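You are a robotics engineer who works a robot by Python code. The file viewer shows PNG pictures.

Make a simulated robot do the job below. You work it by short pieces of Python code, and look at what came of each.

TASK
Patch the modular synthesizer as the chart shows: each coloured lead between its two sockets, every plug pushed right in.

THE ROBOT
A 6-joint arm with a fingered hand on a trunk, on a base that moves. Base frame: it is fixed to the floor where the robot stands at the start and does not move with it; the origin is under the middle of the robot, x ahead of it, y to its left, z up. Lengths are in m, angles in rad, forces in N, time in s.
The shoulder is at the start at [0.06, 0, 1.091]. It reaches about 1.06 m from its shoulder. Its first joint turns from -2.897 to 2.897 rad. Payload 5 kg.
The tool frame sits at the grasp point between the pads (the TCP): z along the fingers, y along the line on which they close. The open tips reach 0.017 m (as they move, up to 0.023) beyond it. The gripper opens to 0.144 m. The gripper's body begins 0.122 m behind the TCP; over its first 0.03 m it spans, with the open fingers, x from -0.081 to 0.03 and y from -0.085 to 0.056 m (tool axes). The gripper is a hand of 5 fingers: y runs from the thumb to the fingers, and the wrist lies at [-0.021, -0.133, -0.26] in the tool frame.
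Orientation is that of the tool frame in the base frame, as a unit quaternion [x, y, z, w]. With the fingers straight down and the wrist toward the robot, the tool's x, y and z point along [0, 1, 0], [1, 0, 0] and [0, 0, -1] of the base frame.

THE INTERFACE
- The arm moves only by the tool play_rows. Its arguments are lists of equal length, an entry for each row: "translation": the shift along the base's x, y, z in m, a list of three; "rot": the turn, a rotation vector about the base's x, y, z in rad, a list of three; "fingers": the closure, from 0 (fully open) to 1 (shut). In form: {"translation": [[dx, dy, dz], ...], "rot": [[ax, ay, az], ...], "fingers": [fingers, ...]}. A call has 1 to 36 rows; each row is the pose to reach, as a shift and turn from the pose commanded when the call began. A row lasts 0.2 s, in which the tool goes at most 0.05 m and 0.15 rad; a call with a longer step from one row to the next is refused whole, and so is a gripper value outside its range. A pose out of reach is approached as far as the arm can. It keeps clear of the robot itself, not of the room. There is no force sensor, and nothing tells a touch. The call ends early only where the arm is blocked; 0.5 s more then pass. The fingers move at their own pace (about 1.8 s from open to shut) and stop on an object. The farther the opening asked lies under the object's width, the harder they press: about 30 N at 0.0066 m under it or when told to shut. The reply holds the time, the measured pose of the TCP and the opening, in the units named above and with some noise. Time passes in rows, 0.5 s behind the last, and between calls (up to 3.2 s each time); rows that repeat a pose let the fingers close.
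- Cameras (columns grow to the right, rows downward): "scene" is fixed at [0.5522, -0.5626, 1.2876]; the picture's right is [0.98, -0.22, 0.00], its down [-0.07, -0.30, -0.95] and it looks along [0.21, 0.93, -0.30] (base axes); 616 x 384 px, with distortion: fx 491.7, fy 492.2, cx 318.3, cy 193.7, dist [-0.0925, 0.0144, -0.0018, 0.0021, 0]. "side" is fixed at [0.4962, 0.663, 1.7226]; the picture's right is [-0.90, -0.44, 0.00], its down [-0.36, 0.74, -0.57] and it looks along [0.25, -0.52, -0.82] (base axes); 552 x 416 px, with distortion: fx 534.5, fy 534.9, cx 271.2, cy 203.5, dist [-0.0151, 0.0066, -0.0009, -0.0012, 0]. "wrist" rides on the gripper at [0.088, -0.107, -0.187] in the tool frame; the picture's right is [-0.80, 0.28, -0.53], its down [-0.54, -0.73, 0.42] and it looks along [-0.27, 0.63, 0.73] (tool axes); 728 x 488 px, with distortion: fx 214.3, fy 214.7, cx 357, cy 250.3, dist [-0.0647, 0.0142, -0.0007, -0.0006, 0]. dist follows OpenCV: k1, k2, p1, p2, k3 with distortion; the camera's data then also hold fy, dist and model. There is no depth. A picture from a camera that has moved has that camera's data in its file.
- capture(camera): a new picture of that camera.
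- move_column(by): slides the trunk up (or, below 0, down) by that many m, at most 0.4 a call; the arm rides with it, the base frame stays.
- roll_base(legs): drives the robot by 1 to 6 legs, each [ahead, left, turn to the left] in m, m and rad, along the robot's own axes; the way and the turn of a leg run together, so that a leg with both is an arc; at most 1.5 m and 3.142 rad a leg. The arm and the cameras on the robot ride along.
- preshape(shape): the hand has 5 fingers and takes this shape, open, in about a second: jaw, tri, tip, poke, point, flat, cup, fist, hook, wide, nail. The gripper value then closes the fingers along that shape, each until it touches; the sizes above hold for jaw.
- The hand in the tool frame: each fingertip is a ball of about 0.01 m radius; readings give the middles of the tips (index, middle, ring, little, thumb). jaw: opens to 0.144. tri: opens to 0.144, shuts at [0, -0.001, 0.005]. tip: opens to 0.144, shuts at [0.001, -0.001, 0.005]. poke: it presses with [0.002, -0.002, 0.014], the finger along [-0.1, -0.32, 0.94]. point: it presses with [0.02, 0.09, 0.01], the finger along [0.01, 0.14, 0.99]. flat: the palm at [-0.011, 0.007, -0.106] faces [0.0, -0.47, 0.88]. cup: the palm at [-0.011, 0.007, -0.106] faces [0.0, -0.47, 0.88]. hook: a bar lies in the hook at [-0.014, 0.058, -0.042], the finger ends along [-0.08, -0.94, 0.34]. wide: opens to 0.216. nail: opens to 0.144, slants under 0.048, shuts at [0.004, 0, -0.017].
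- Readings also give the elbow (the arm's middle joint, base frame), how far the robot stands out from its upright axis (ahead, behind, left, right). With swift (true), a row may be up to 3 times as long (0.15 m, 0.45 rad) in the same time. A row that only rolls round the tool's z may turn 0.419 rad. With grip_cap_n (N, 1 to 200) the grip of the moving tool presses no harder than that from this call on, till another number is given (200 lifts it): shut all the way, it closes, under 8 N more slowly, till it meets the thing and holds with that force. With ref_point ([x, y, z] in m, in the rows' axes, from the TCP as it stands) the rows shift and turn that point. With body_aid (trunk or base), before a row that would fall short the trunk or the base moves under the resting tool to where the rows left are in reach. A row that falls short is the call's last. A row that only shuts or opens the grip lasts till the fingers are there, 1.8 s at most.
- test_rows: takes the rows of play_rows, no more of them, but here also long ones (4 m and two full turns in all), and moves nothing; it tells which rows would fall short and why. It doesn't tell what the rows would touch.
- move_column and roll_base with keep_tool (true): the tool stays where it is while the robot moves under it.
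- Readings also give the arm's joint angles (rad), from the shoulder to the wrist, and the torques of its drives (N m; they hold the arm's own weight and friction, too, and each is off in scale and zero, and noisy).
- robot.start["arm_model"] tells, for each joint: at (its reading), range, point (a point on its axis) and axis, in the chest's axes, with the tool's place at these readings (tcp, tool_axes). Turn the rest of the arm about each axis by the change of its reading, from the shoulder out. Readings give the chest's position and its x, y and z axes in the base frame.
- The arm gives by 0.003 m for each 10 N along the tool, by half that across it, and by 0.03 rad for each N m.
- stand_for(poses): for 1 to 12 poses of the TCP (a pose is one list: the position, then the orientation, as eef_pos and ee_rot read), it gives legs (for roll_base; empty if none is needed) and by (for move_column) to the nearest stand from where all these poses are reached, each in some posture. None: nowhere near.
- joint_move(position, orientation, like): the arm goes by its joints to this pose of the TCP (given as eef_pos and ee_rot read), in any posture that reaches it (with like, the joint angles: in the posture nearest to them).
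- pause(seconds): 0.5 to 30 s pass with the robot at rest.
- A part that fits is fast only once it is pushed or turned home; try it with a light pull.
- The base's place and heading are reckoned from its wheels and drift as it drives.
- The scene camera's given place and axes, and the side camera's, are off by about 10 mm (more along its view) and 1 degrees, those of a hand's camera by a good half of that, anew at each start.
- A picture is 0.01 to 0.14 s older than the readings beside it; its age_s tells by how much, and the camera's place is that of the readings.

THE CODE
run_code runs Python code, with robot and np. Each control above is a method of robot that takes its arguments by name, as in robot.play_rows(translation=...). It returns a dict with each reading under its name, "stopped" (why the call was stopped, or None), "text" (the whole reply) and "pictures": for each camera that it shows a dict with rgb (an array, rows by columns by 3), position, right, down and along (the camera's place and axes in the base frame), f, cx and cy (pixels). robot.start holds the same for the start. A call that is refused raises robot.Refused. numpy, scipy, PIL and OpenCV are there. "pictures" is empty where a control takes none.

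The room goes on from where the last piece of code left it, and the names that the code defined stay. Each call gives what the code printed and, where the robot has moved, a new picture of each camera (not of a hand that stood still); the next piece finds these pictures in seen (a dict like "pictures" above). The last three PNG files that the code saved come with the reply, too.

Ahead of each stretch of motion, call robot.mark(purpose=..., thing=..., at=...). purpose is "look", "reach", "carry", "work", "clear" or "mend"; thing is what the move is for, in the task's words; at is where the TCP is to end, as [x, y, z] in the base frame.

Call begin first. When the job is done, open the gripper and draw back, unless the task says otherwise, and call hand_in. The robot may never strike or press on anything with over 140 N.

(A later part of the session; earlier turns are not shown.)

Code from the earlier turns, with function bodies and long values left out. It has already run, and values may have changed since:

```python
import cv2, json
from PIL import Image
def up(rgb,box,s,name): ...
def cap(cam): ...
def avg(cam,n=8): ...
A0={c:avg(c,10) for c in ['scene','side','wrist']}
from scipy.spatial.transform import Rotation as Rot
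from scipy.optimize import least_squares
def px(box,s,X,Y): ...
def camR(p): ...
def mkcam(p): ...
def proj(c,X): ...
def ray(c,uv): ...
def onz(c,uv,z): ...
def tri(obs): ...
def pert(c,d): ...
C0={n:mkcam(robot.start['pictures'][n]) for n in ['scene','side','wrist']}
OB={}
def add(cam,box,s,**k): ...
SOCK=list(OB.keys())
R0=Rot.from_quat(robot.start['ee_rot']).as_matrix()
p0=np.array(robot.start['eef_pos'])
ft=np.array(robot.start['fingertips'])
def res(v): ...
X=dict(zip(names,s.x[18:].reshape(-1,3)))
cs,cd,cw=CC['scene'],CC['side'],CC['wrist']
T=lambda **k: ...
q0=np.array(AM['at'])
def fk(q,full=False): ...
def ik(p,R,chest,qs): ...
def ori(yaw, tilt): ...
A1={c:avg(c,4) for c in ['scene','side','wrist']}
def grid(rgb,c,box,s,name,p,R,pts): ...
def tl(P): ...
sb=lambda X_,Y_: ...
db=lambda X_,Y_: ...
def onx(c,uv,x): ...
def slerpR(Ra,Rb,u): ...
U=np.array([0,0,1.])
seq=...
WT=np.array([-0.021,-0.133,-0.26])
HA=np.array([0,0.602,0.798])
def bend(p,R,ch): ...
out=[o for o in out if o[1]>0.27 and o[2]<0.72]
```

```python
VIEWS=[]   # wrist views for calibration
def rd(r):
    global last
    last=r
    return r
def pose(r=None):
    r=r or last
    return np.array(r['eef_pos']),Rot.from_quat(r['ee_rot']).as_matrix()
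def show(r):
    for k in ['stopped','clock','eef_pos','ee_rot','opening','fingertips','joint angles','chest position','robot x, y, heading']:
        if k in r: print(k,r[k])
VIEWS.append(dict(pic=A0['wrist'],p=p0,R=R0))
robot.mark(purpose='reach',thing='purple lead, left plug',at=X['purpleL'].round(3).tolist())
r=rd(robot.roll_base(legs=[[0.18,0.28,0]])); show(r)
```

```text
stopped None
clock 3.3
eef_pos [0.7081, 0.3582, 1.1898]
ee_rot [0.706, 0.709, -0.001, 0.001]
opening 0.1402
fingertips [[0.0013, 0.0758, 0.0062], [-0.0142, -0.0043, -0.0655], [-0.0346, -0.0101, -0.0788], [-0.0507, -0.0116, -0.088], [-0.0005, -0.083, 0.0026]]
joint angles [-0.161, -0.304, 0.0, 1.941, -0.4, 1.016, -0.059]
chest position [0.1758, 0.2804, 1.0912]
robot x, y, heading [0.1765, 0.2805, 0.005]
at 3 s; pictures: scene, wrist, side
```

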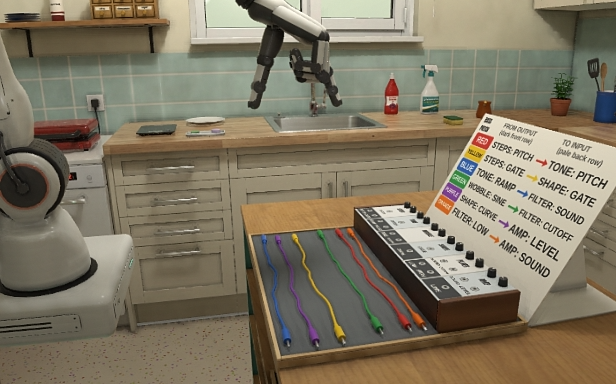

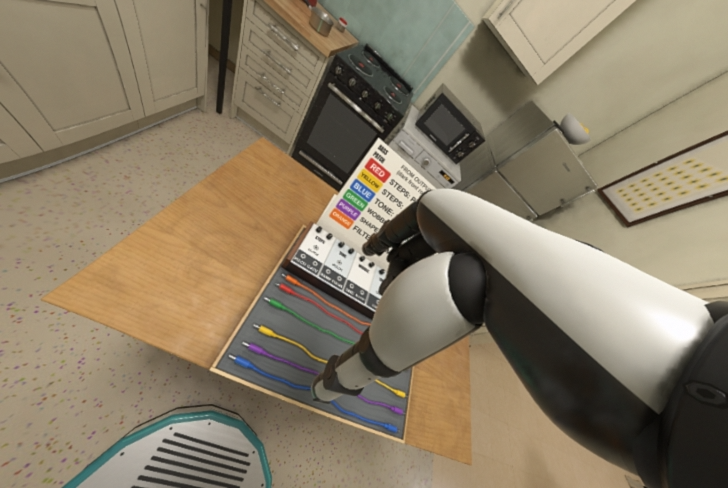

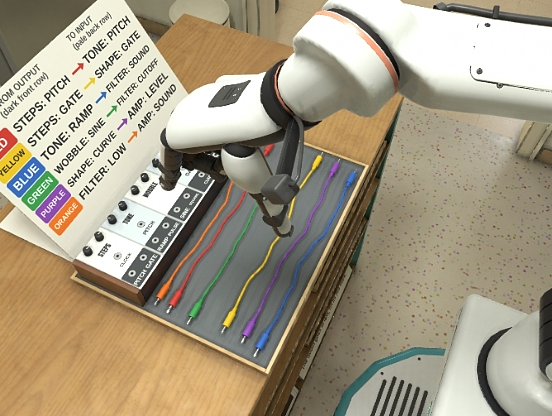

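```python
def avg(cam,n=4):
    acc=None;ps=[];Rs=[]
    for i in range(n):
        p,r_=cap(cam); a=p['rgb'].astype(np.float32)
        acc=a if acc is None else acc+a
        ps.append(p['position']);Rs.append(camR(p))
    q=dict(p); q['f32']=acc/n; q['rgb']=np.clip(acc/n+0.5,0,255).astype(np.uint8)
    Rm=Rot.from_matrix(Rs).mean().as_matrix(); q['position']=np.mean(ps,0); q['right'],q['down'],q['along']=Rm.T
    q['psd']=np.std(ps,0); q['rsd']=np.std([Rot.from_matrix(R_@Rm.T).as_rotvec() for R_ in Rs],0)
    return q
def snap(n=4,cams=('wrist','scene','side')):
    S={c:avg(c,n) for c in cams}; S['p'],S['R']=pose(); S['ft']=np.array(last['fingertips']); S['r']={k:v for k,v in last.items() if k!='pictures'}
    SN.append(S); return S
SN=[]
S=snap(); print(S['wrist']['psd'],S['wrist']['rsd'],S['R'].T@(S['wrist']['position']-S['p']))
r=rd(robot.move_column(by=-0.16)); show(r)
r=rd(robot.move_column(by=-0.11,keep_tool=True)); show(r)
S=snap(); print(S['wrist']['psd'],S['wrist']['rsd'],S['R'].T@(S['wrist']['position']-S['p']))
up(S['wrist']['rgb'],(180,170,440,430),5,'a.png')
```

```text
[0. 0. 0.] [0. 0. 0.] [ 0.0868 -0.1065 -0.1872]
stopped None
clock 5.8
eef_pos [0.7087, 0.3577, 1.0323]
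ee_rot [0.706, 0.709, -0.001, 0.001]
opening 0.1402
fingertips [[0.0013, 0.0758, 0.0062], [-0.0142, -0.0043, -0.0655], [-0.0346, -0.0101, -0.0788], [-0.0507, -0.0116, -0.088], [-0.0005, -0.083, 0.0026]]
joint angles [-0.159, -0.304, 0.0, 1.941, -0.398, 1.014, -0.061]
chest position [0.176, 0.2806, 0.9309]
robot x, y, heading [0.1765, 0.2805, 0.005]
stopped None
clock 8.2
eef_pos [0.708, 0.3574, 1.0325]
ee_rot [0.706, 0.709, -0.001, 0.001]
opening 0.1402
fingertips [[0.0013, 0.0758, 0.0062], [-0.0142, -0.0043, -0.0655], [-0.0346, -0.0101, -0.0788], [-0.0507, -0.0116, -0.088], [-0.0005, -0.083, 0.0026]]
joint angles [-0.162, -0.253, 0.0, 1.625, -0.485, 1.337, -0.201]
chest position [0.1764, 0.2783, 0.8203]
robot x, y, heading [0.1765, 0.2805, 0.005]
[0. 0. 0.] [0. 0. 0.] [ 0.0878 -0.1071 -0.1851]
at 8 s; pictures: scene, wrist, side, a.png
```

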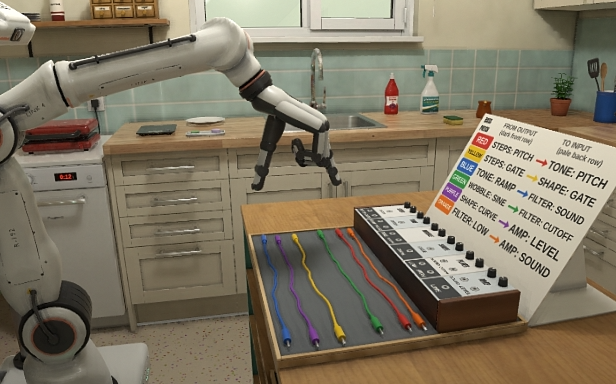

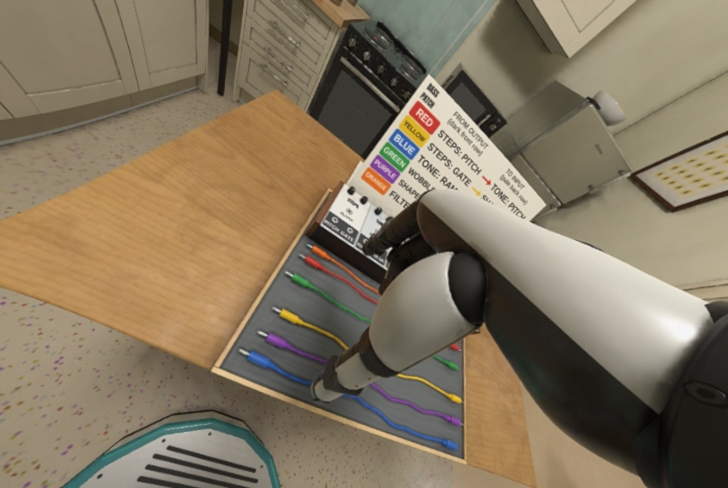

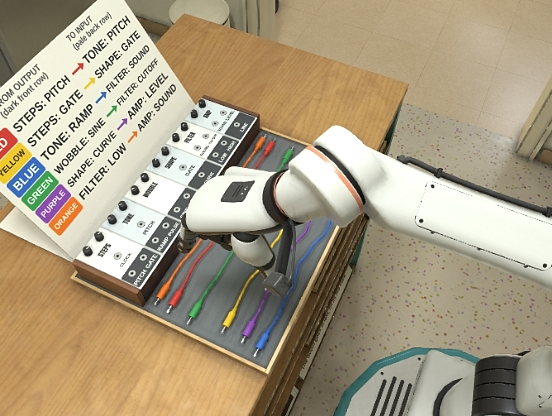

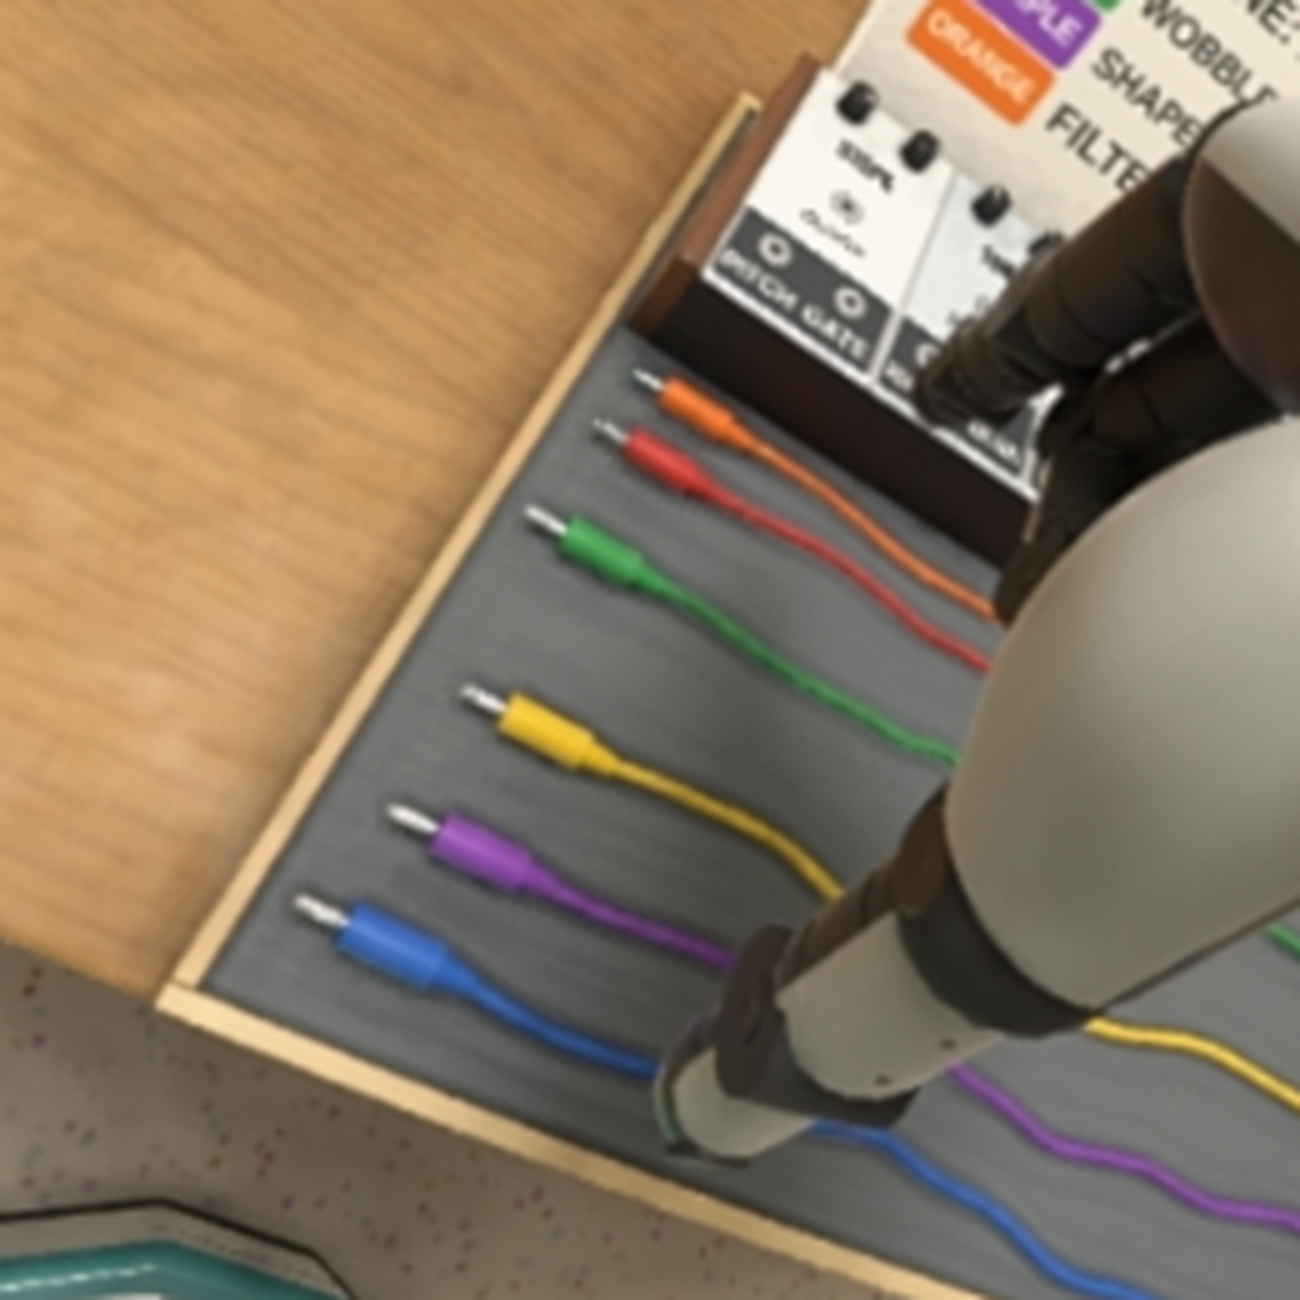

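```python
for nm,pc,(p,R) in [('start',robot.start['pictures']['wrist'],(p0,R0)),('startcap',A0['wrist'],(p0,R0)),('A1',A1['wrist'],(p0,R0)),('s0',SN[0]['wrist'],(SN[0]['p'],SN[0]['R'])),('s1',SN[1]['wrist'],pose()),('seen',seen['wrist'],pose())]:
    print(nm,pc['position'],R.T@(pc['position']-p),Rot.from_matrix(R.T@camR(pc)).as_rotvec(),pc.get('age_s'))
up(SN[0]['wrist']['rgb'],(200,200,420,450),5.5,'a.png')
up(SN[1]['wrist']['rgb'],(370,310,500,480),7,'b.png')
up(SN[1]['scene']['rgb'],(230,100,380,210),8,'c.png')
```

```text
start [0.4273 0.1648 1.3784] [ 0.0882 -0.1065 -0.1871] [-0.6105  0.7995  2.4805] 0.025
startcap [0.4273 0.1648 1.3784] [ 0.0882 -0.1065 -0.1871] [-0.6105  0.7995  2.4805] 0.025
A1 [0.4274 0.1647 1.378 ] [ 0.0881 -0.1064 -0.1867] [-0.6126  0.7992  2.481 ] 0.021
s0 [0.6012 0.4451 1.3768] [ 0.0868 -0.1065 -0.1872] [-0.6103  0.8018  2.4843] 0.041
s1 [0.6005 0.4453 1.2174] [ 0.0878 -0.1071 -0.1851] [-0.6115  0.7988  2.4847] 0.05
seen [0.6005 0.4453 1.2174] [ 0.0878 -0.1071 -0.1851] [-0.6115  0.7988  2.4847] 0.05
at 8 s; pictures: a.png, b.png, c.png
```

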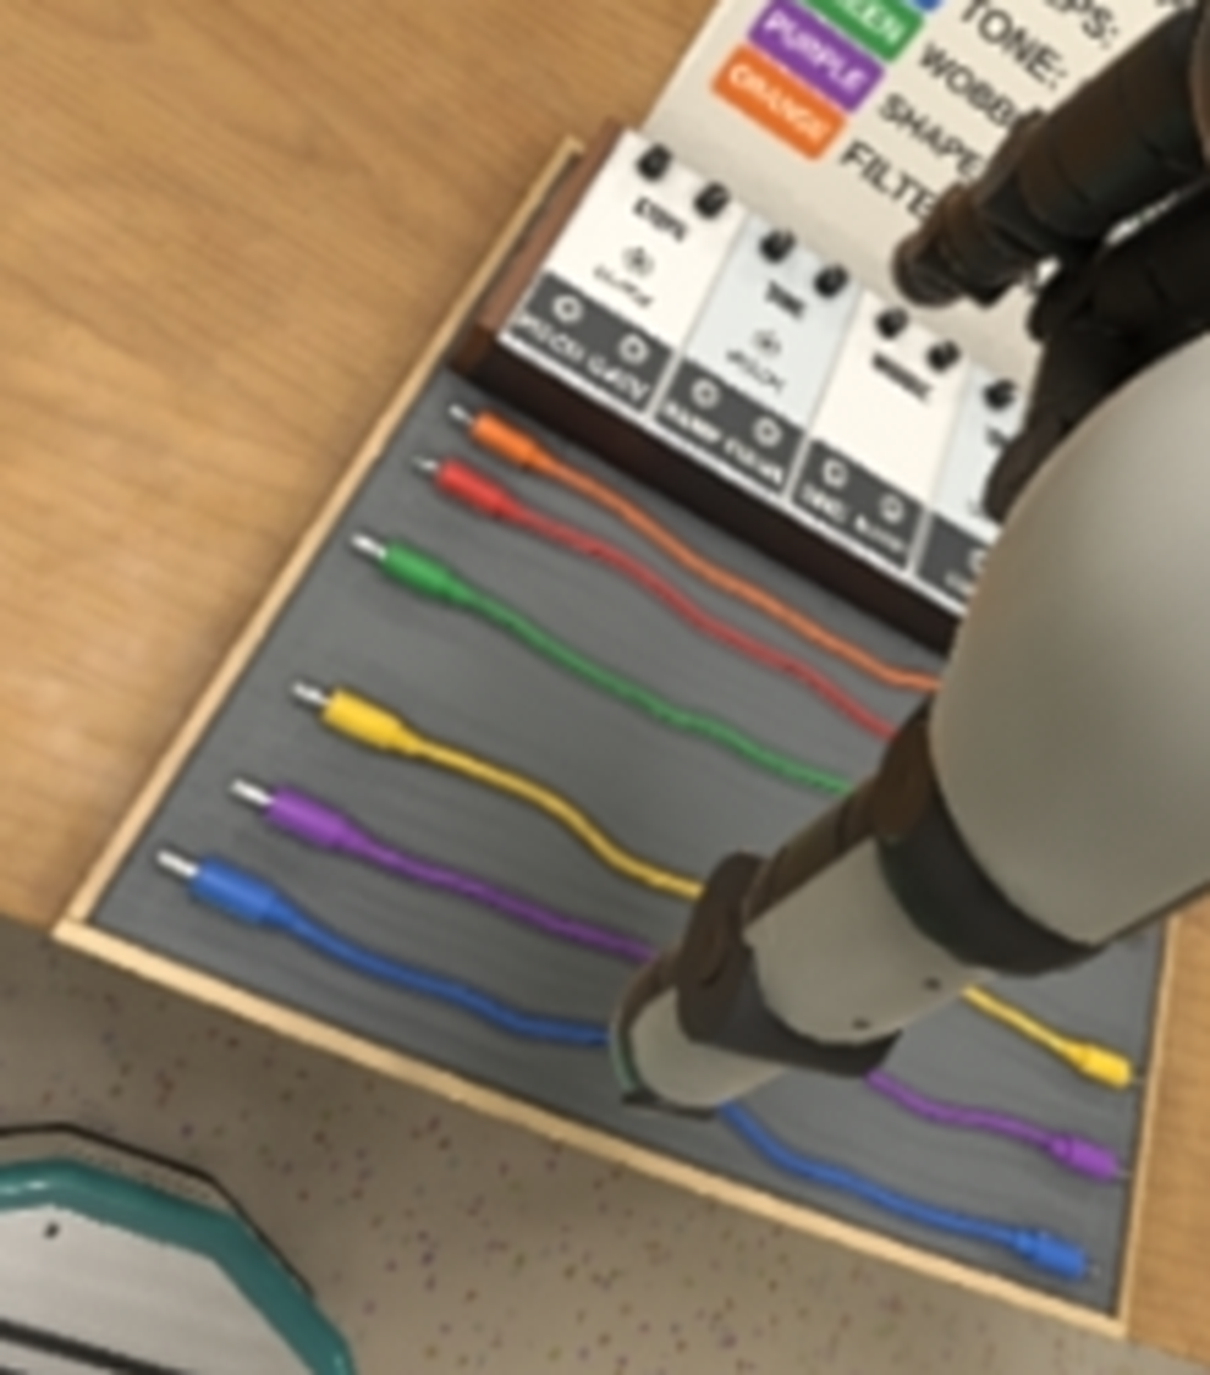

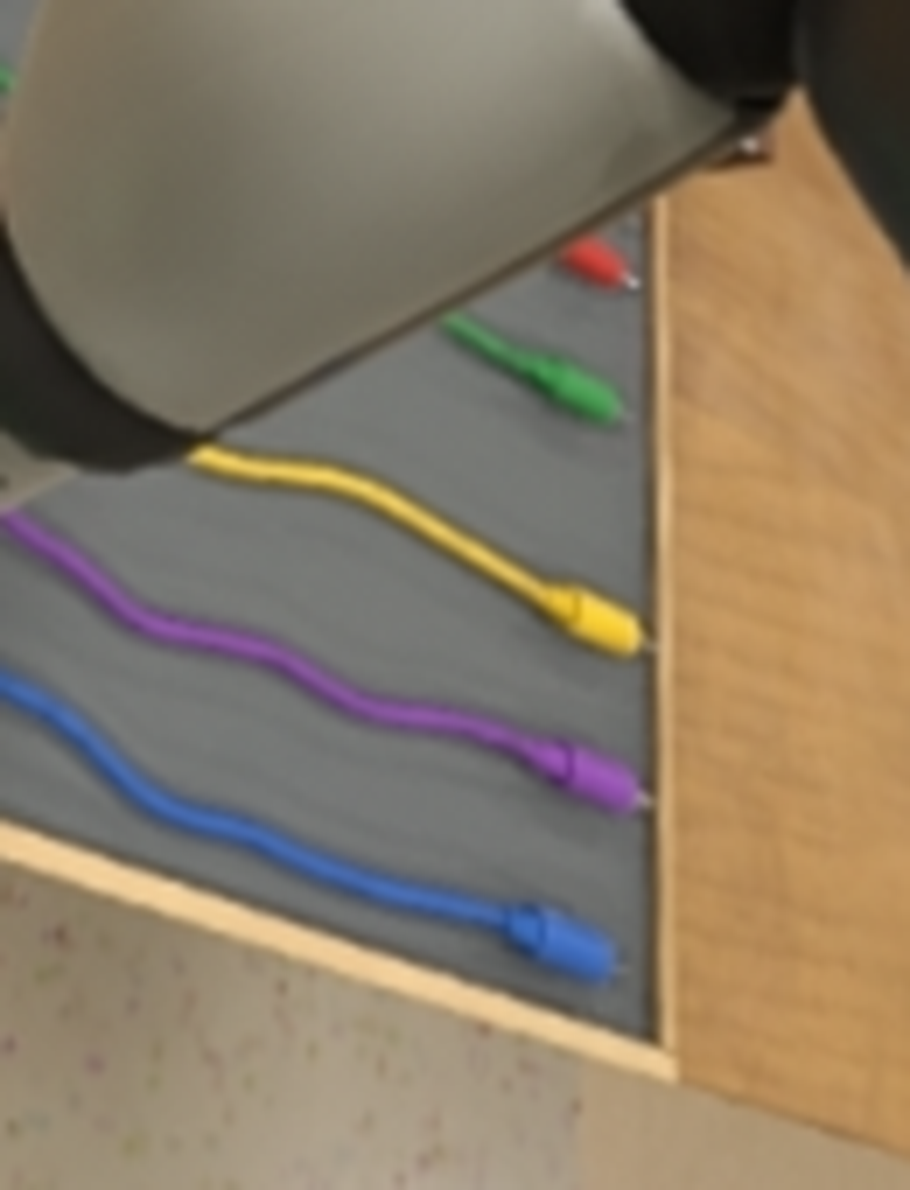

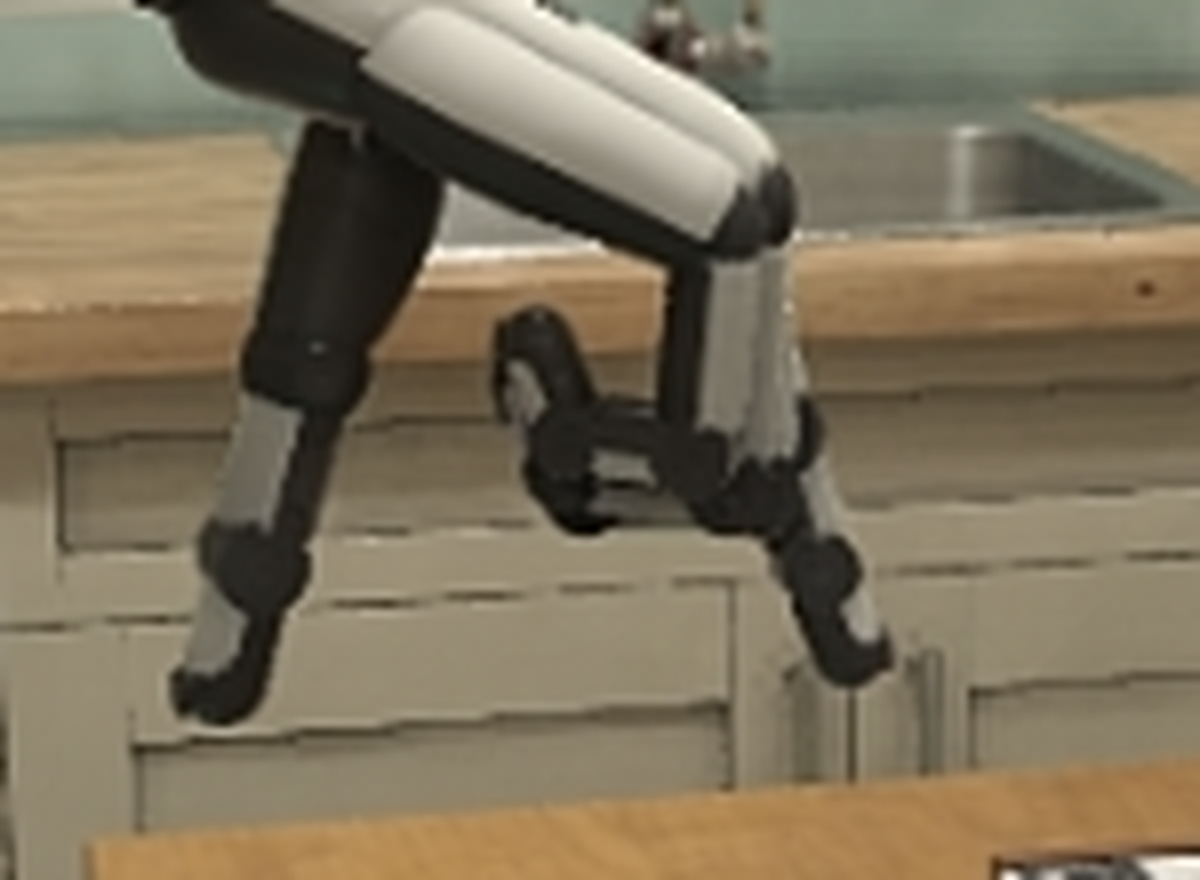

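```python
TM=np.array([0.088,-0.1065,-0.187]); RM=Rot.from_rotvec([-0.611,0.7995,2.4825]).as_matrix()
def campose(pic):
    R=camR(pic)@RM.T; return np.array(pic['position'])-R@TM,R
WV={'wrist':dict(pic=A0['wrist'],pre=True),'s0':dict(pic=SN[0]['wrist']),'s1':dict(pic=SN[1]['wrist'])}
add('s0',(200,200),5.5,oPITCH=(566,307),oGATE=(633,349),oRAMP=(705,392),oPULSE=(767,431),oSINE=(834,472),oSQUARE=(892,508),iCLOCK=(638,261),iPITCH=(766,343),orangeL=(502,438),redL=(469,486),greenL=(416,569),yellowL=(361,719),purpleL=(306,818),blueL=(231,891),yellowR=(1106,1066),purpleR=(1094,1159),blueR=(1059,1254),trayL=(52,932),trayR=(1123,1338))
add('s1',(180,170),5,oPITCH=(774,249),oGATE=(849,300),iCLOCK=(846,208),orangeL=(696,408),redL=(660,460),greenL=(599,550),yellowL=(547,731),purpleL=(482,852),blueL=(390,944),trayL=(157,1002))
add('s1',(370,310),7,greenR=(587,394),yellowR=(604,626),purpleR=(602,779),blueR=(574,948),trayR=(677,1081))
PLUGS=[c+e for c in ['orange','red','green','yellow','purple','blue'] for e in 'LR']
# fingertip observations: (view, cam, tool point, uv, sigma)
FTO=[('wrist','scene',ft[4],px((100,0),6,222,808),.7),('wrist','side',ft[4],px((340,0),6,866,725),.7),('wrist','side',ft[0],px((340,0),6,182,532),.7),('wrist','scene',ft[3],px((100,0),6,1005,675),.7),
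('wrist','scene',np.array([0.0013,0.0758,0.0062]),sb(1054,914),.5),
('s1','scene',SN[1]['ft'][4],px((230,100),8,229,686),.5),('s1','scene',SN[1]['ft'][0],px((230,100),8,853,650),.5),
('wrist','w',np.array([0.0013,0.0758,0.0062]),px((290,170),5,397,393),.7)]
from scipy.sparse import lil_matrix
def runBA(verbose=True):
    global X,cs,cd,MOUNT,CAMS,BAS
    names=list(OB.keys()); vs=list(WV.keys()); nv=len(vs); o=21+6*nv
    def cams(v):
        out={'scene':pert(C0['scene'],v[0:6]),'side':pert(C0['side'],v[6:12])}; tp={}
        for i,n in enumerate(vs):
            p,R=campose(WV[n]['pic']); d=v[21+6*i:27+6*i]
            p=p+d[:3]; R=Rot.from_rotvec(d[3:]).as_matrix()@R
            if WV[n].get('pre'):
                Rz=Rot.from_euler('z',v[20]).as_matrix(); p=Rz@p+[v[18],v[19],0]; R=Rz@R
            c=dict(C0['wrist']); c['t']=p+R@TM; c['R']=R@RM; out[n]=pert(c,v[12:18]); tp[n]=(p,R)
        return out,tp
    byc={}
    for k,n in enumerate(names):
        for c,uv in OB[n].items(): byc.setdefault(c,[]).append((k,uv,0.25 if n in SOCK else 0.5))
    byc={c:(np.array([a[0] for a in l]),np.array([a[1] for a in l]),np.array([a[2] for a in l])) for c,l in byc.items()}
    iS=[names.index(n) for n in SOCK]; iP=[names.index(n) for n in PLUGS]
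    def res(v):
        C,tp=cams(v); Xs=v[o:].reshape(-1,3); r=[]
        for c,(k,uv,sg) in byc.items(): r.append(((proj(C[c],Xs[k])-uv)/sg[:,None]).ravel())
        for vw,c,q,uv,sg in FTO: r.append((proj(C[vw if c=='w' else c],tp[vw][0]+tp[vw][1]@q)-uv)/sg)
        sg=np.array([.008,.008,.014,.012,.012,.012])
        r+= [v[0:6]/sg,v[6:12]/sg,v[12:18]/(sg*0.5),v[18:21]/[.006,.006,.01],(v[21:o].reshape(-1,6)/[.0005,.0005,.0005,.002,.002,.002]).ravel()]
        r+= [(Xs[iS,2]-Xs[iS,2].mean())/0.0002,(Xs[iP,2]-Xs[iP,2].mean())/0.0005]
        return np.concatenate(r)
    s=least_squares(res,np.r_[np.zeros(o),np.array([X[n] for n in names]).ravel()],loss='soft_l1',f_scale=2)
    C,tp=cams(s.x); X=dict(zip(names,s.x[o:].reshape(-1,3))); cs,cd=C['scene'],C['side']; MOUNT=s.x[12:18]; CAMS=C; BAS=s
    sd=np.sqrt(np.diag(np.linalg.inv(s.jac.T@s.jac)))
    if verbose:
        print('cost',s.cost,len(s.fun)); print(s.x[:18].reshape(3,6),s.x[18:21]); print('mount sd',sd[12:18]); print(dict(zip(vs,s.x[21:o].reshape(-1,6).round(4))))
        for n,e in zip(names,sd[o:].reshape(-1,3)):
            if n in ('oPITCH','oCURVE','iLEVEL','purpleL','purpleR','blueL','redL'): print(n,X[n],e)
        for c,(k,uv,sg) in byc.items(): print(c,'rms',np.sqrt(((proj(C[c],s.x[o:].reshape(-1,3)[k])-uv)**2).mean()).round(2),end='; ')
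        print([np.round(proj(C[vw if c=='w' else c],tp[vw][0]+tp[vw][1]@q)-uv,1).tolist() for vw,c,q,uv,sg in FTO])
def wcam(pic): return pert(mkcam(pic),MOUNT)
runBA()
```

```text
cost 30.96283130270007 360
[[-0.0001 -0.0048 -0.0145  0.0082 -0.0112  0.0086]
 [ 0.0034  0.0021 -0.0088 -0.0081  0.0031 -0.0092]
 [ 0.0025 -0.001   0.0027 -0.0029  0.0003 -0.0003]] [-0.0015 -0.0023 -0.0009]
mount sd [0.0011 0.0011 0.0011 0.0028 0.0028 0.003 ]
{'wrist': array([-0.    , -0.    , -0.0001, -0.0002, -0.    ,  0.0001]), 's0': array([-0.0003, -0.0002,  0.0001, -0.0015,  0.0014, -0.0013]), 's1': array([ 0.0003,  0.0003,  0.    ,  0.0019, -0.0011,  0.0007])}
oPITCH [0.8689 0.4032 0.9408] [0.001  0.0011 0.001 ]
oCURVE [0.8711 0.1759 0.9408] [0.0012 0.0012 0.001 ]
iLEVEL [0.9122 0.019  0.9408] [0.0016 0.0016 0.001 ]
redL [0.7969 0.3966 0.8985] [0.001  0.0011 0.0011]
purpleL [0.6621 0.3884 0.8987] [0.0009 0.0011 0.0011]
blueL [0.6331 0.398  0.8987] [0.0009 0.0011 0.0011]
purpleR [0.6643 0.0154 0.8986] [0.0016 0.0016 0.0011]
side rms 0.16; scene rms 0.16; wrist rms 0.19; s0 rms 0.17; s1 rms 0.17; [[-0.2, -0.0], [-0.1, -0.3], [0.1, -0.1], [0.1, -0.4], [-0.0, 0.1], [-0.2, 0.1], [-0.0, 0.5], [-0.1, -0.5]]
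at 8 s; pictures: none, as the robot has not moved
```

```python
from scipy.interpolate import PchipInterpolator
CMD=dict(p=campose(SN[1]['wrist'])[0].copy(),R=campose(SN[1]['wrist'])[1].copy(),f=0.0)
def path(wps,v=0.035,w=0.12,nmin=2,ease=True):
    # wps: list of (p,R,f); returns rows (p,R,f) on a smooth curve through them
    P=[CMD['p']]+[np.array(a[0],float) for a in wps]; Rs=[CMD['R']]+[a[1] for a in wps]; F=[CMD['f']]+[a[2] for a in wps]
    vs=v if np.ndim(v) else [v]*len(wps)
    d=[max(np.linalg.norm(P[i+1]-P[i])/vs[i],Rot.from_matrix(Rs[i+1]@Rs[i].T).magnitude()/w,abs(F[i+1]-F[i])/0.11,0.3) for i in range(len(wps))]
    s=np.r_[0,np.cumsum(d)]; L=s[-1]
    n=max(nmin,int(np.ceil(L+(2 if ease else 0))))
    sp=np.ones(n)
    if ease and n>=4: sp[[0,-1]]=0.3; sp[[1,-2]]=0.75
    u=np.cumsum(sp)/sp.sum()*L
    pp=PchipInterpolator(s,np.array(P))(u); ff=np.interp(u,s,F); rows=[]
    for k,x in enumerate(u):
        i=min(np.searchsorted(s,x-1e-9)-1,len(wps)-1); i=max(i,0)
        rows.append((pp[k],slerpR(Rs[i],Rs[i+1],(x-s[i])/(s[i+1]-s[i])),float(ff[k])))
    return rows
def args(rows):
    return dict(translation=[(a[0]-CMD['p']).tolist() for a in rows],rot=[Rot.from_matrix(a[1]@CMD['R'].T).as_rotvec().tolist() for a in rows],fingers=[float(np.clip(a[2],0,1)) for a in rows])
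def play(rows,quiet=False,**k):
    for i in range(0,len(rows),36):
        part=rows[i:i+36]
        r=rd(robot.play_rows(**args(part),**k))
        CMD.update(p=np.array(part[-1][0]).copy(),R=part[-1][1].copy(),f=part[-1][2])
        if r['stopped']: print('STOPPED',r['stopped'],r['text']); break
    if not quiet:
        p,R=pose(); ftp=np.array(r['fingertips'])
        print('t',r['clock'],'rows',len(rows),'pos',p,'err mm',((p-CMD['p'])*1e3).round(1),'rot err',Rot.from_matrix(R@CMD['R'].T).as_rotvec().round(3),'open',r['opening'],'idx',ftp[0],'thumb',ftp[4],'q',r['joint angles'],'chest',r['chest position'])
    return r
def test(rows):
    r=robot.test_rows(**args(rows[:36])); print(r['text'])
G=np.array([0.0005,-0.0005,0.005])  # middle of the pinch in the tool
Rp=ori(0.3,40)
tgt=X['purpleL']+[0,-0.0035,0.035]
rows=path([(tgt-Rp@G,Rp,0.875)]); test(rows)
robot.mark(purpose='reach',thing='purple lead, left plug',at=X['purpleL'].round(3).tolist())
r=play(rows); print(r['text'])
S=snap(); print(campose(S['wrist'])[0])
up(S['wrist']['rgb'],(270,200,450,380),7,'a.png')
up(S['scene']['rgb'],(215,150,365,270),8,'b.png')
up(S['side']['rgb'],(190,260,340,380),8,'c.png')
```

```text
every row is in reach
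fingertips at the last pose, as now bent (base frame): [[0.739, 0.386, 0.935], [0.659, 0.329, 0.981], [0.654, 0.303, 0.976], [0.652, 0.285, 0.973], [0.58, 0.383, 0.936]]
t 10.6 rows 10 pos [0.6622 0.3832 0.9378] err mm [-0.4  1.9  0.6] rot err [-0.002 -0.003  0.004] open 0.023 idx [0.001  0.02   0.0059] thumb [-0.0001 -0.0221  0.0035] q [0.274, -0.405, 0.0, 2.161, 0.583, 1.168, -0.719] chest [0.1762, 0.2783, 0.8203]
clock: 10.6
eef_pos: [0.6622, 0.3832, 0.9378]
ee_rot: [0.661, 0.668, 0.241, -0.241]
opening: 0.023
shape: tip
fingertips: [[0.001, 0.02, 0.0059], [-0.0131, -0.006, -0.067], [-0.0346, -0.0101, -0.0788], [-0.0507, -0.0116, -0.088], [-0.0001, -0.0221, 0.0035]]
joint angles: [0.274, -0.405, 0.0, 2.161, 0.583, 1.168, -0.719]
joint torques: [-0.34, -10.45, -0.59, -18.58, 2.26, 0.02, 0.13]
elbow: [0.139, 0.3067, 1.1609]
joints allow a turn about the tool's z of: [2.443, -1.571]
trunk travel left (down, up): [-0.23, 0.36]
robot x, y, heading: [0.1765, 0.2805, 0.005]
stands out: [0.549, 0.319, 0.319, 0.319]
chest position: [0.1762, 0.2783, 0.8203]
chest axes: [[1.0, 0.0041, -0.0002], [-0.0041, 1.0, -0.0004], [0.0002, 0.0004, 1.0]]
[0.6633 0.3822 0.9382]
at 11 s; pictures: scene, wrist, side, a.png, b.png, c.png
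```

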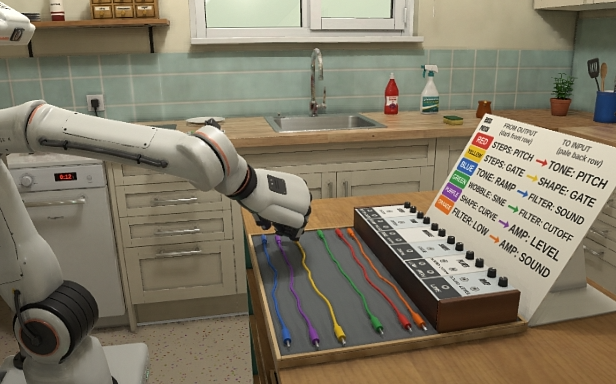

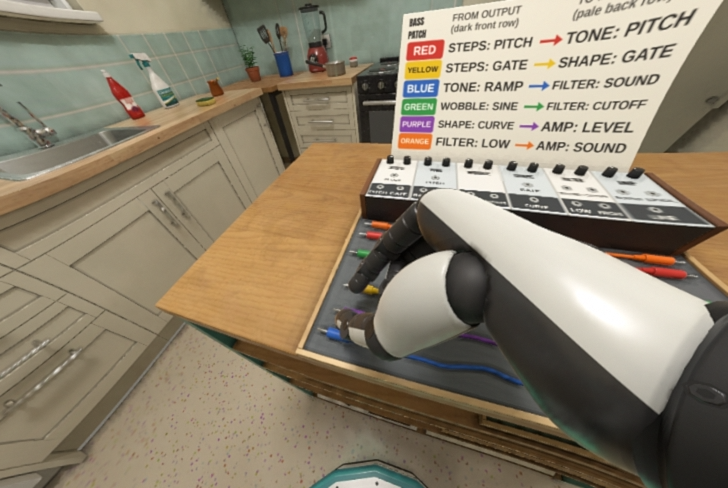

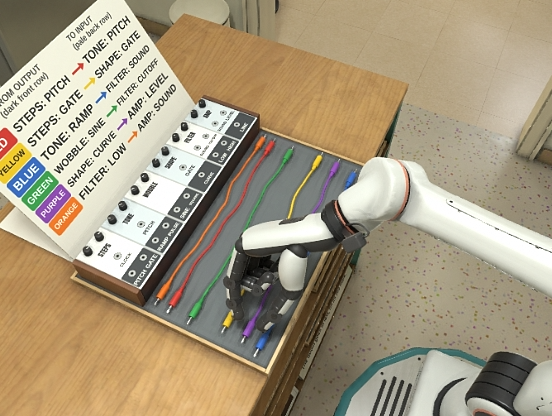

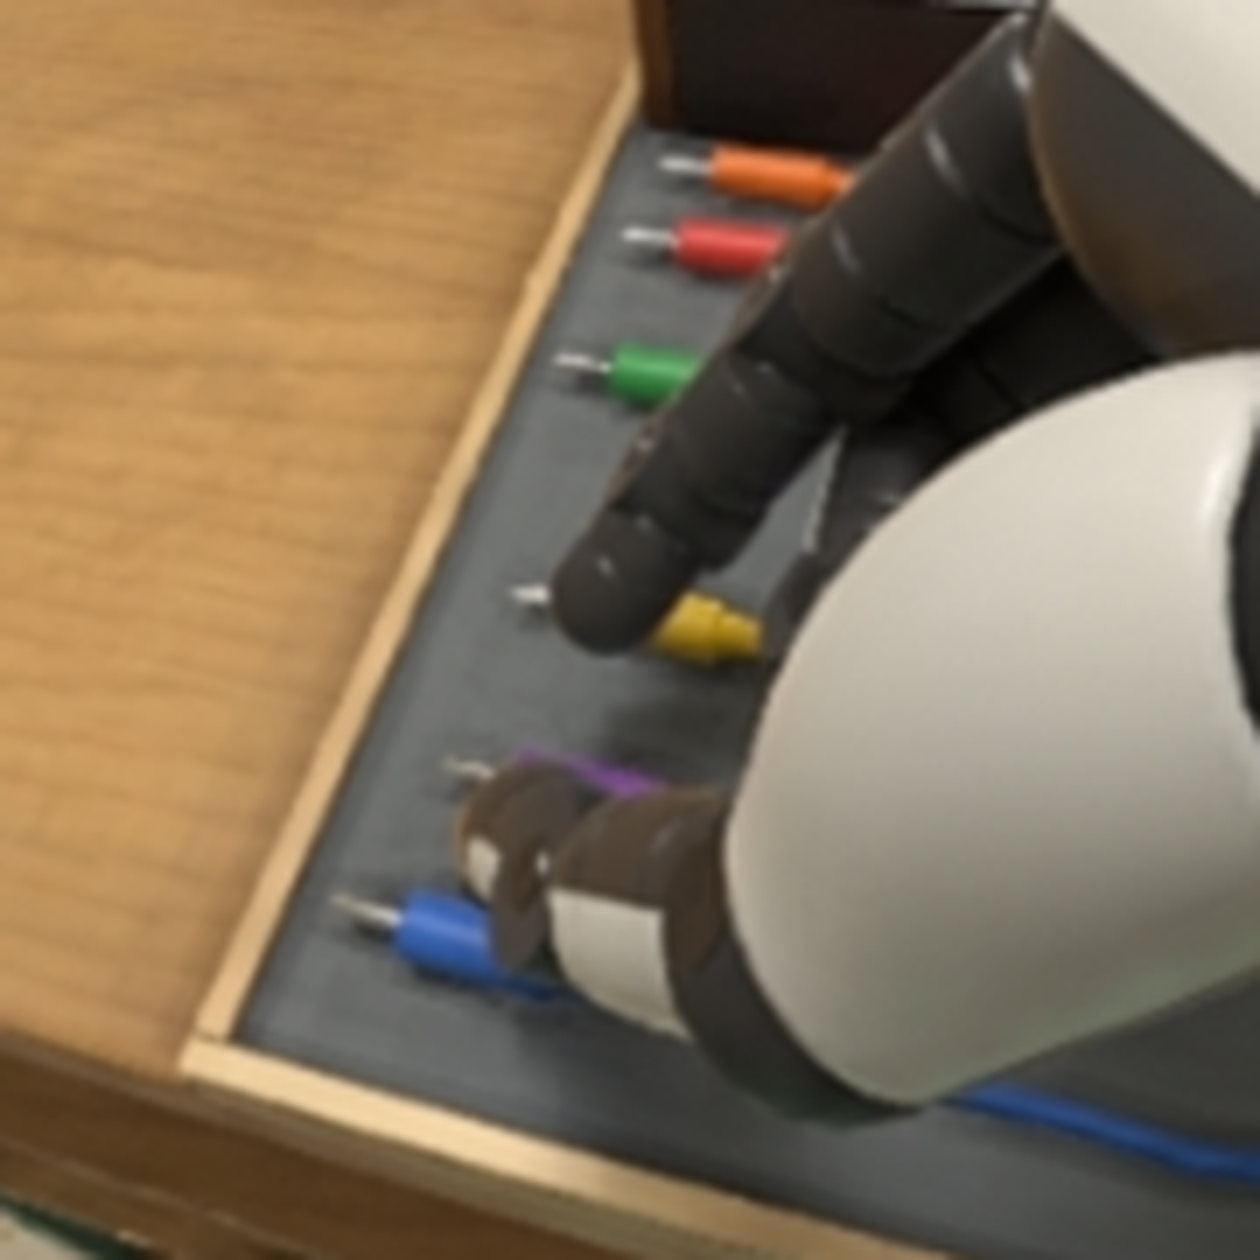

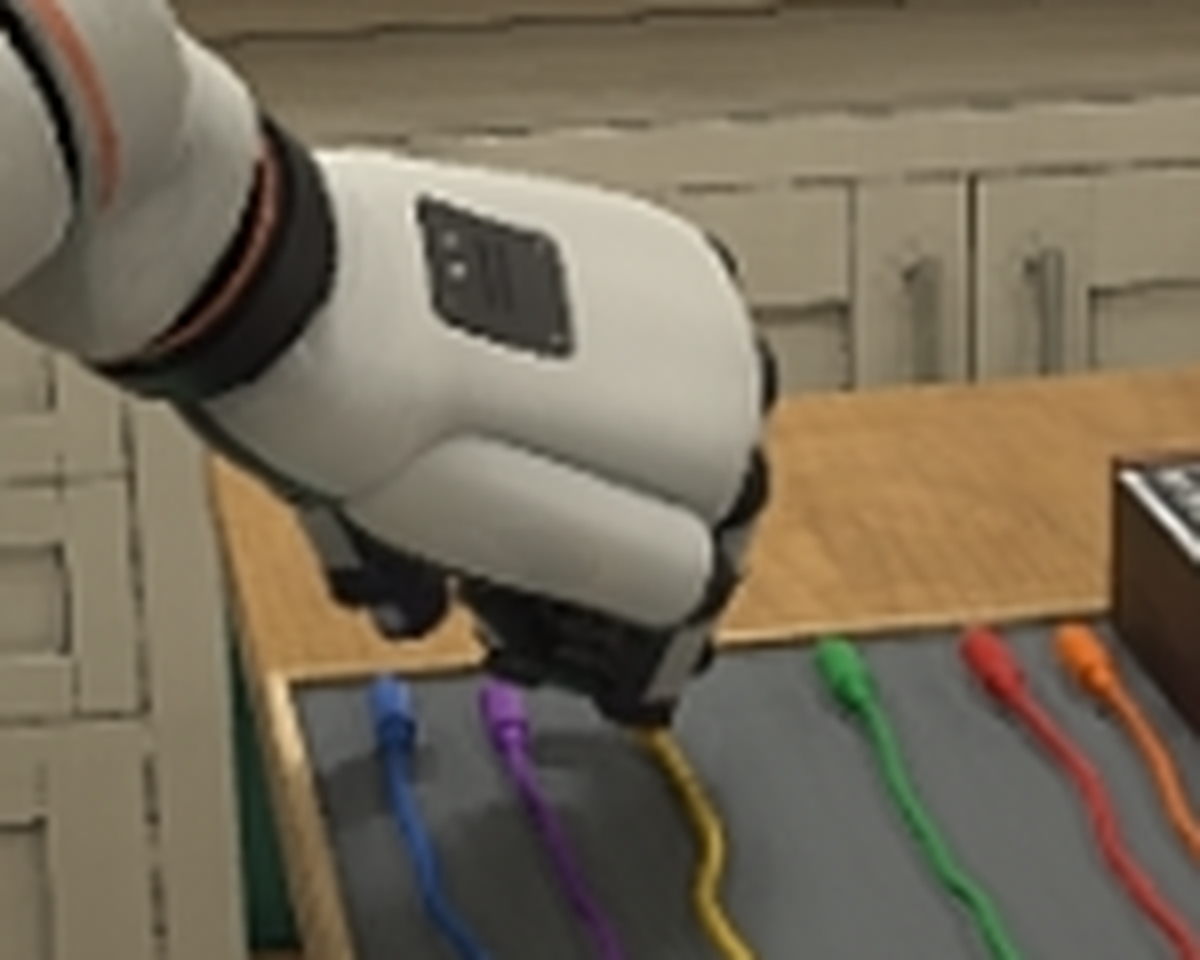

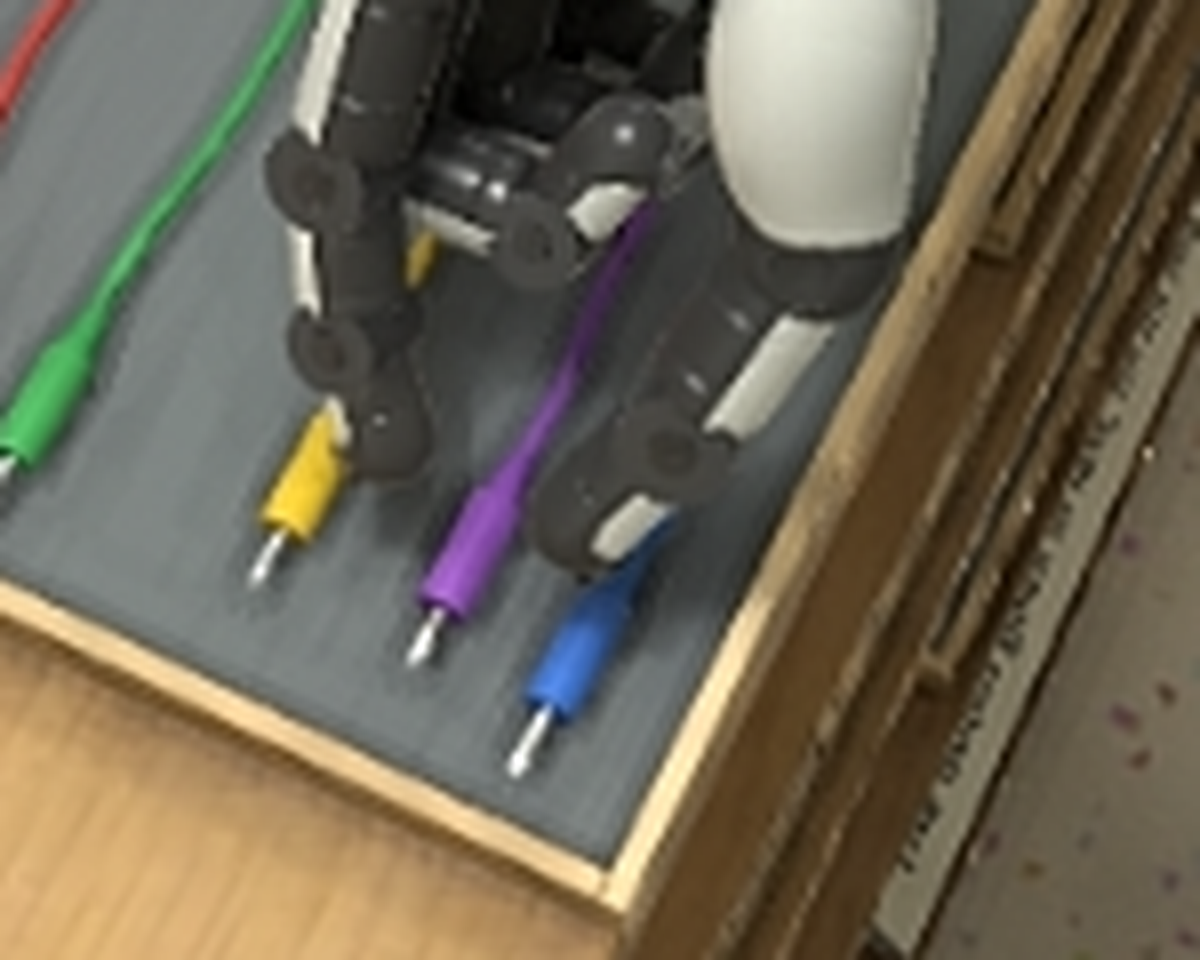

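```python
from scipy.ndimage import gaussian_filter
def fitsock(pic,c,P,sig=0.7,Rr=0.0058,Rh=0.0021,Rm=0.009):
    g=pic['f32'].mean(2); uv0=proj(c,P)
    J=np.stack([(proj(c,P+e*1e-3)-proj(c,P-e*1e-3))/2e-3 for e in np.eye(3)[:2]],1); Ji=np.linalg.inv(J)
    h=int(np.abs(J).sum(1).max()*Rm)+4; x0,y0=int(round(uv0[0]))-h,int(round(uv0[1]))-h; n=2*h+1
    if x0<0 or y0<0 or x0+n>g.shape[1] or y0+n>g.shape[0]: return None
    pa=g[y0:y0+n,x0:x0+n]; ss=4
    xs=(np.arange(n*ss)+0.5)/ss-0.5; XX,YY=np.meshgrid(xs+x0,xs+y0)
    def model(uv):
        D=np.stack([XX-uv[0],YY-uv[1]],-1)@Ji.T; rr=np.linalg.norm(D,axis=-1); e=0.0003
        ring=1/(1+np.exp(np.clip((rr-Rr)/e,-30,30))); hole=1/(1+np.exp(np.clip((rr-Rh)/e,-30,30)))
        dn=lambda a: gaussian_filter(a,sig*ss).reshape(n,ss,n,ss).mean((1,3))
        return dn(ring),dn(hole),rr.reshape(n,ss,n,ss).mean((1,3))
    uv=uv0.copy()
    for it in range(2):
        m=model(uv)[2]<Rm
        def res(u):
            a,b,_=model(u); A=np.stack([np.ones(m.sum()),a[m],b[m]],1); co=np.linalg.lstsq(A,pa[m],rcond=None)[0]; res.co=co
            return A@co-pa[m]
        s=least_squares(res,uv,diff_step=None,x_scale=1,method='lm'); uv=s.x
    return uv,np.sqrt((s.fun**2).mean())/max(pa[m].std(),1),res.co
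def marks(pic,c,box,s,name,pts=(),lines=(),uvs=()):
    im=np.array(Image.fromarray(pic['rgb']).crop(box).resize((int((box[2]-box[0])*s),int((box[3]-box[1])*s)),Image.BICUBIC))
    f=lambda P:(proj(c,P)+0.5-np.array(box[:2]))*s
    for P in pts:
        u=f(P); cv2.drawMarker(im,(int(round(u[0])),int(round(u[1]))),(255,0,0),cv2.MARKER_CROSS,9,1)
    for u in uvs:
        u=(np.array(u)+0.5-box[:2])*s; cv2.drawMarker(im,(int(round(u[0])),int(round(u[1]))),(0,255,0),cv2.MARKER_TILTED_CROSS,9,1)
    for L in lines: cv2.polylines(im,[np.round(f(np.array(L))*8).astype(np.int32)],False,(0,255,255),1,cv2.LINE_AA,3)
    if name: Image.fromarray(im).save(name)
    return im
def ball(c,P,r):
    d=P-c['t']; d/=np.linalg.norm(d); a=np.cross(d,[0,0,1.]); a/=np.linalg.norm(a); b=np.cross(d,a); t=np.linspace(0,2*np.pi,40)[:,None]
    return P+r*(np.cos(t)*a+np.sin(t)*b)
c=wcam(S['wrist']); uvs=[]
for n in SOCK:
    o=fitsock(S['wrist'],c,X[n])
    if o: print(n,(o[0]-proj(c,X[n])).round(2),round(o[1],2),o[2].round(0)); uvs.append(o[0])
marks(S['wrist'],c,(360,150,700,240),4.5,'a.png',pts=[X[n] for n in SOCK],uvs=uvs)
p,R=campose(S['wrist']); tips=[p+R@S['ft'][0],p+R@S['ft'][4]]
marks(S['wrist'],c,(300,210,410,360),8,'b.png',pts=[X[n] for n in PLUGS]+tips,lines=[ball(c,tips[0],.009),ball(c,tips[1],.01)])
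marks(S['side'],cd,(210,290,290,365),12,'c.png',pts=[X[n] for n in PLUGS]+tips,lines=[ball(cd,tips[0],.009),ball(cd,tips[1],.01)])
```

```text
oPITCH [ 0.22 -1.72] 0.28 [  77.  151. -218.]
oGATE [ 0.3  -1.74] 0.4 [  76.  151. -232.]
iCLOCK [ 0.16 -2.  ] 0.32 [232. -70. -94.]
oRAMP [ 0.13 -1.79] 0.32 [  75.  141. -205.]
oPULSE [-2.9   4.06] 0.5 [223.  -7.   3.]
iPITCH [-5.21 -0.05] 0.79 [184.  44.  17.]
oSINE [-1.83  1.31] 0.93 [223.  21. -25.]
oSQUARE [ 0.58 -1.82] 0.21 [  71.  153. -212.]
oCURVE [ 0.74 -1.7 ] 0.24 [  79.  147. -236.]
iGATE [ 0.7  -1.98] 0.33 [ 211.  -33. -130.]
oLOW [ 1.03 -1.65] 0.38 [  81.  124. -184.]
oHIGH [ 1.24 -1.69] 0.36 [  86.  112. -180.]
iFSOUND [ 0.87 -1.9 ] 0.24 [ 229.  -66. -110.]
iCUTOFF [ 1.2  -1.92] 0.27 [225. -68. -95.]
oLINE [ 1.54 -1.71] 0.34 [  84.  112. -147.]
iASOUND [ 1.36 -1.99] 0.31 [ 209.  -40. -124.]
iLEVEL [ 1.33 -2.09] 0.32 [ 209.  -38. -118.]
at 11 s; pictures: a.png, b.png, c.png
```

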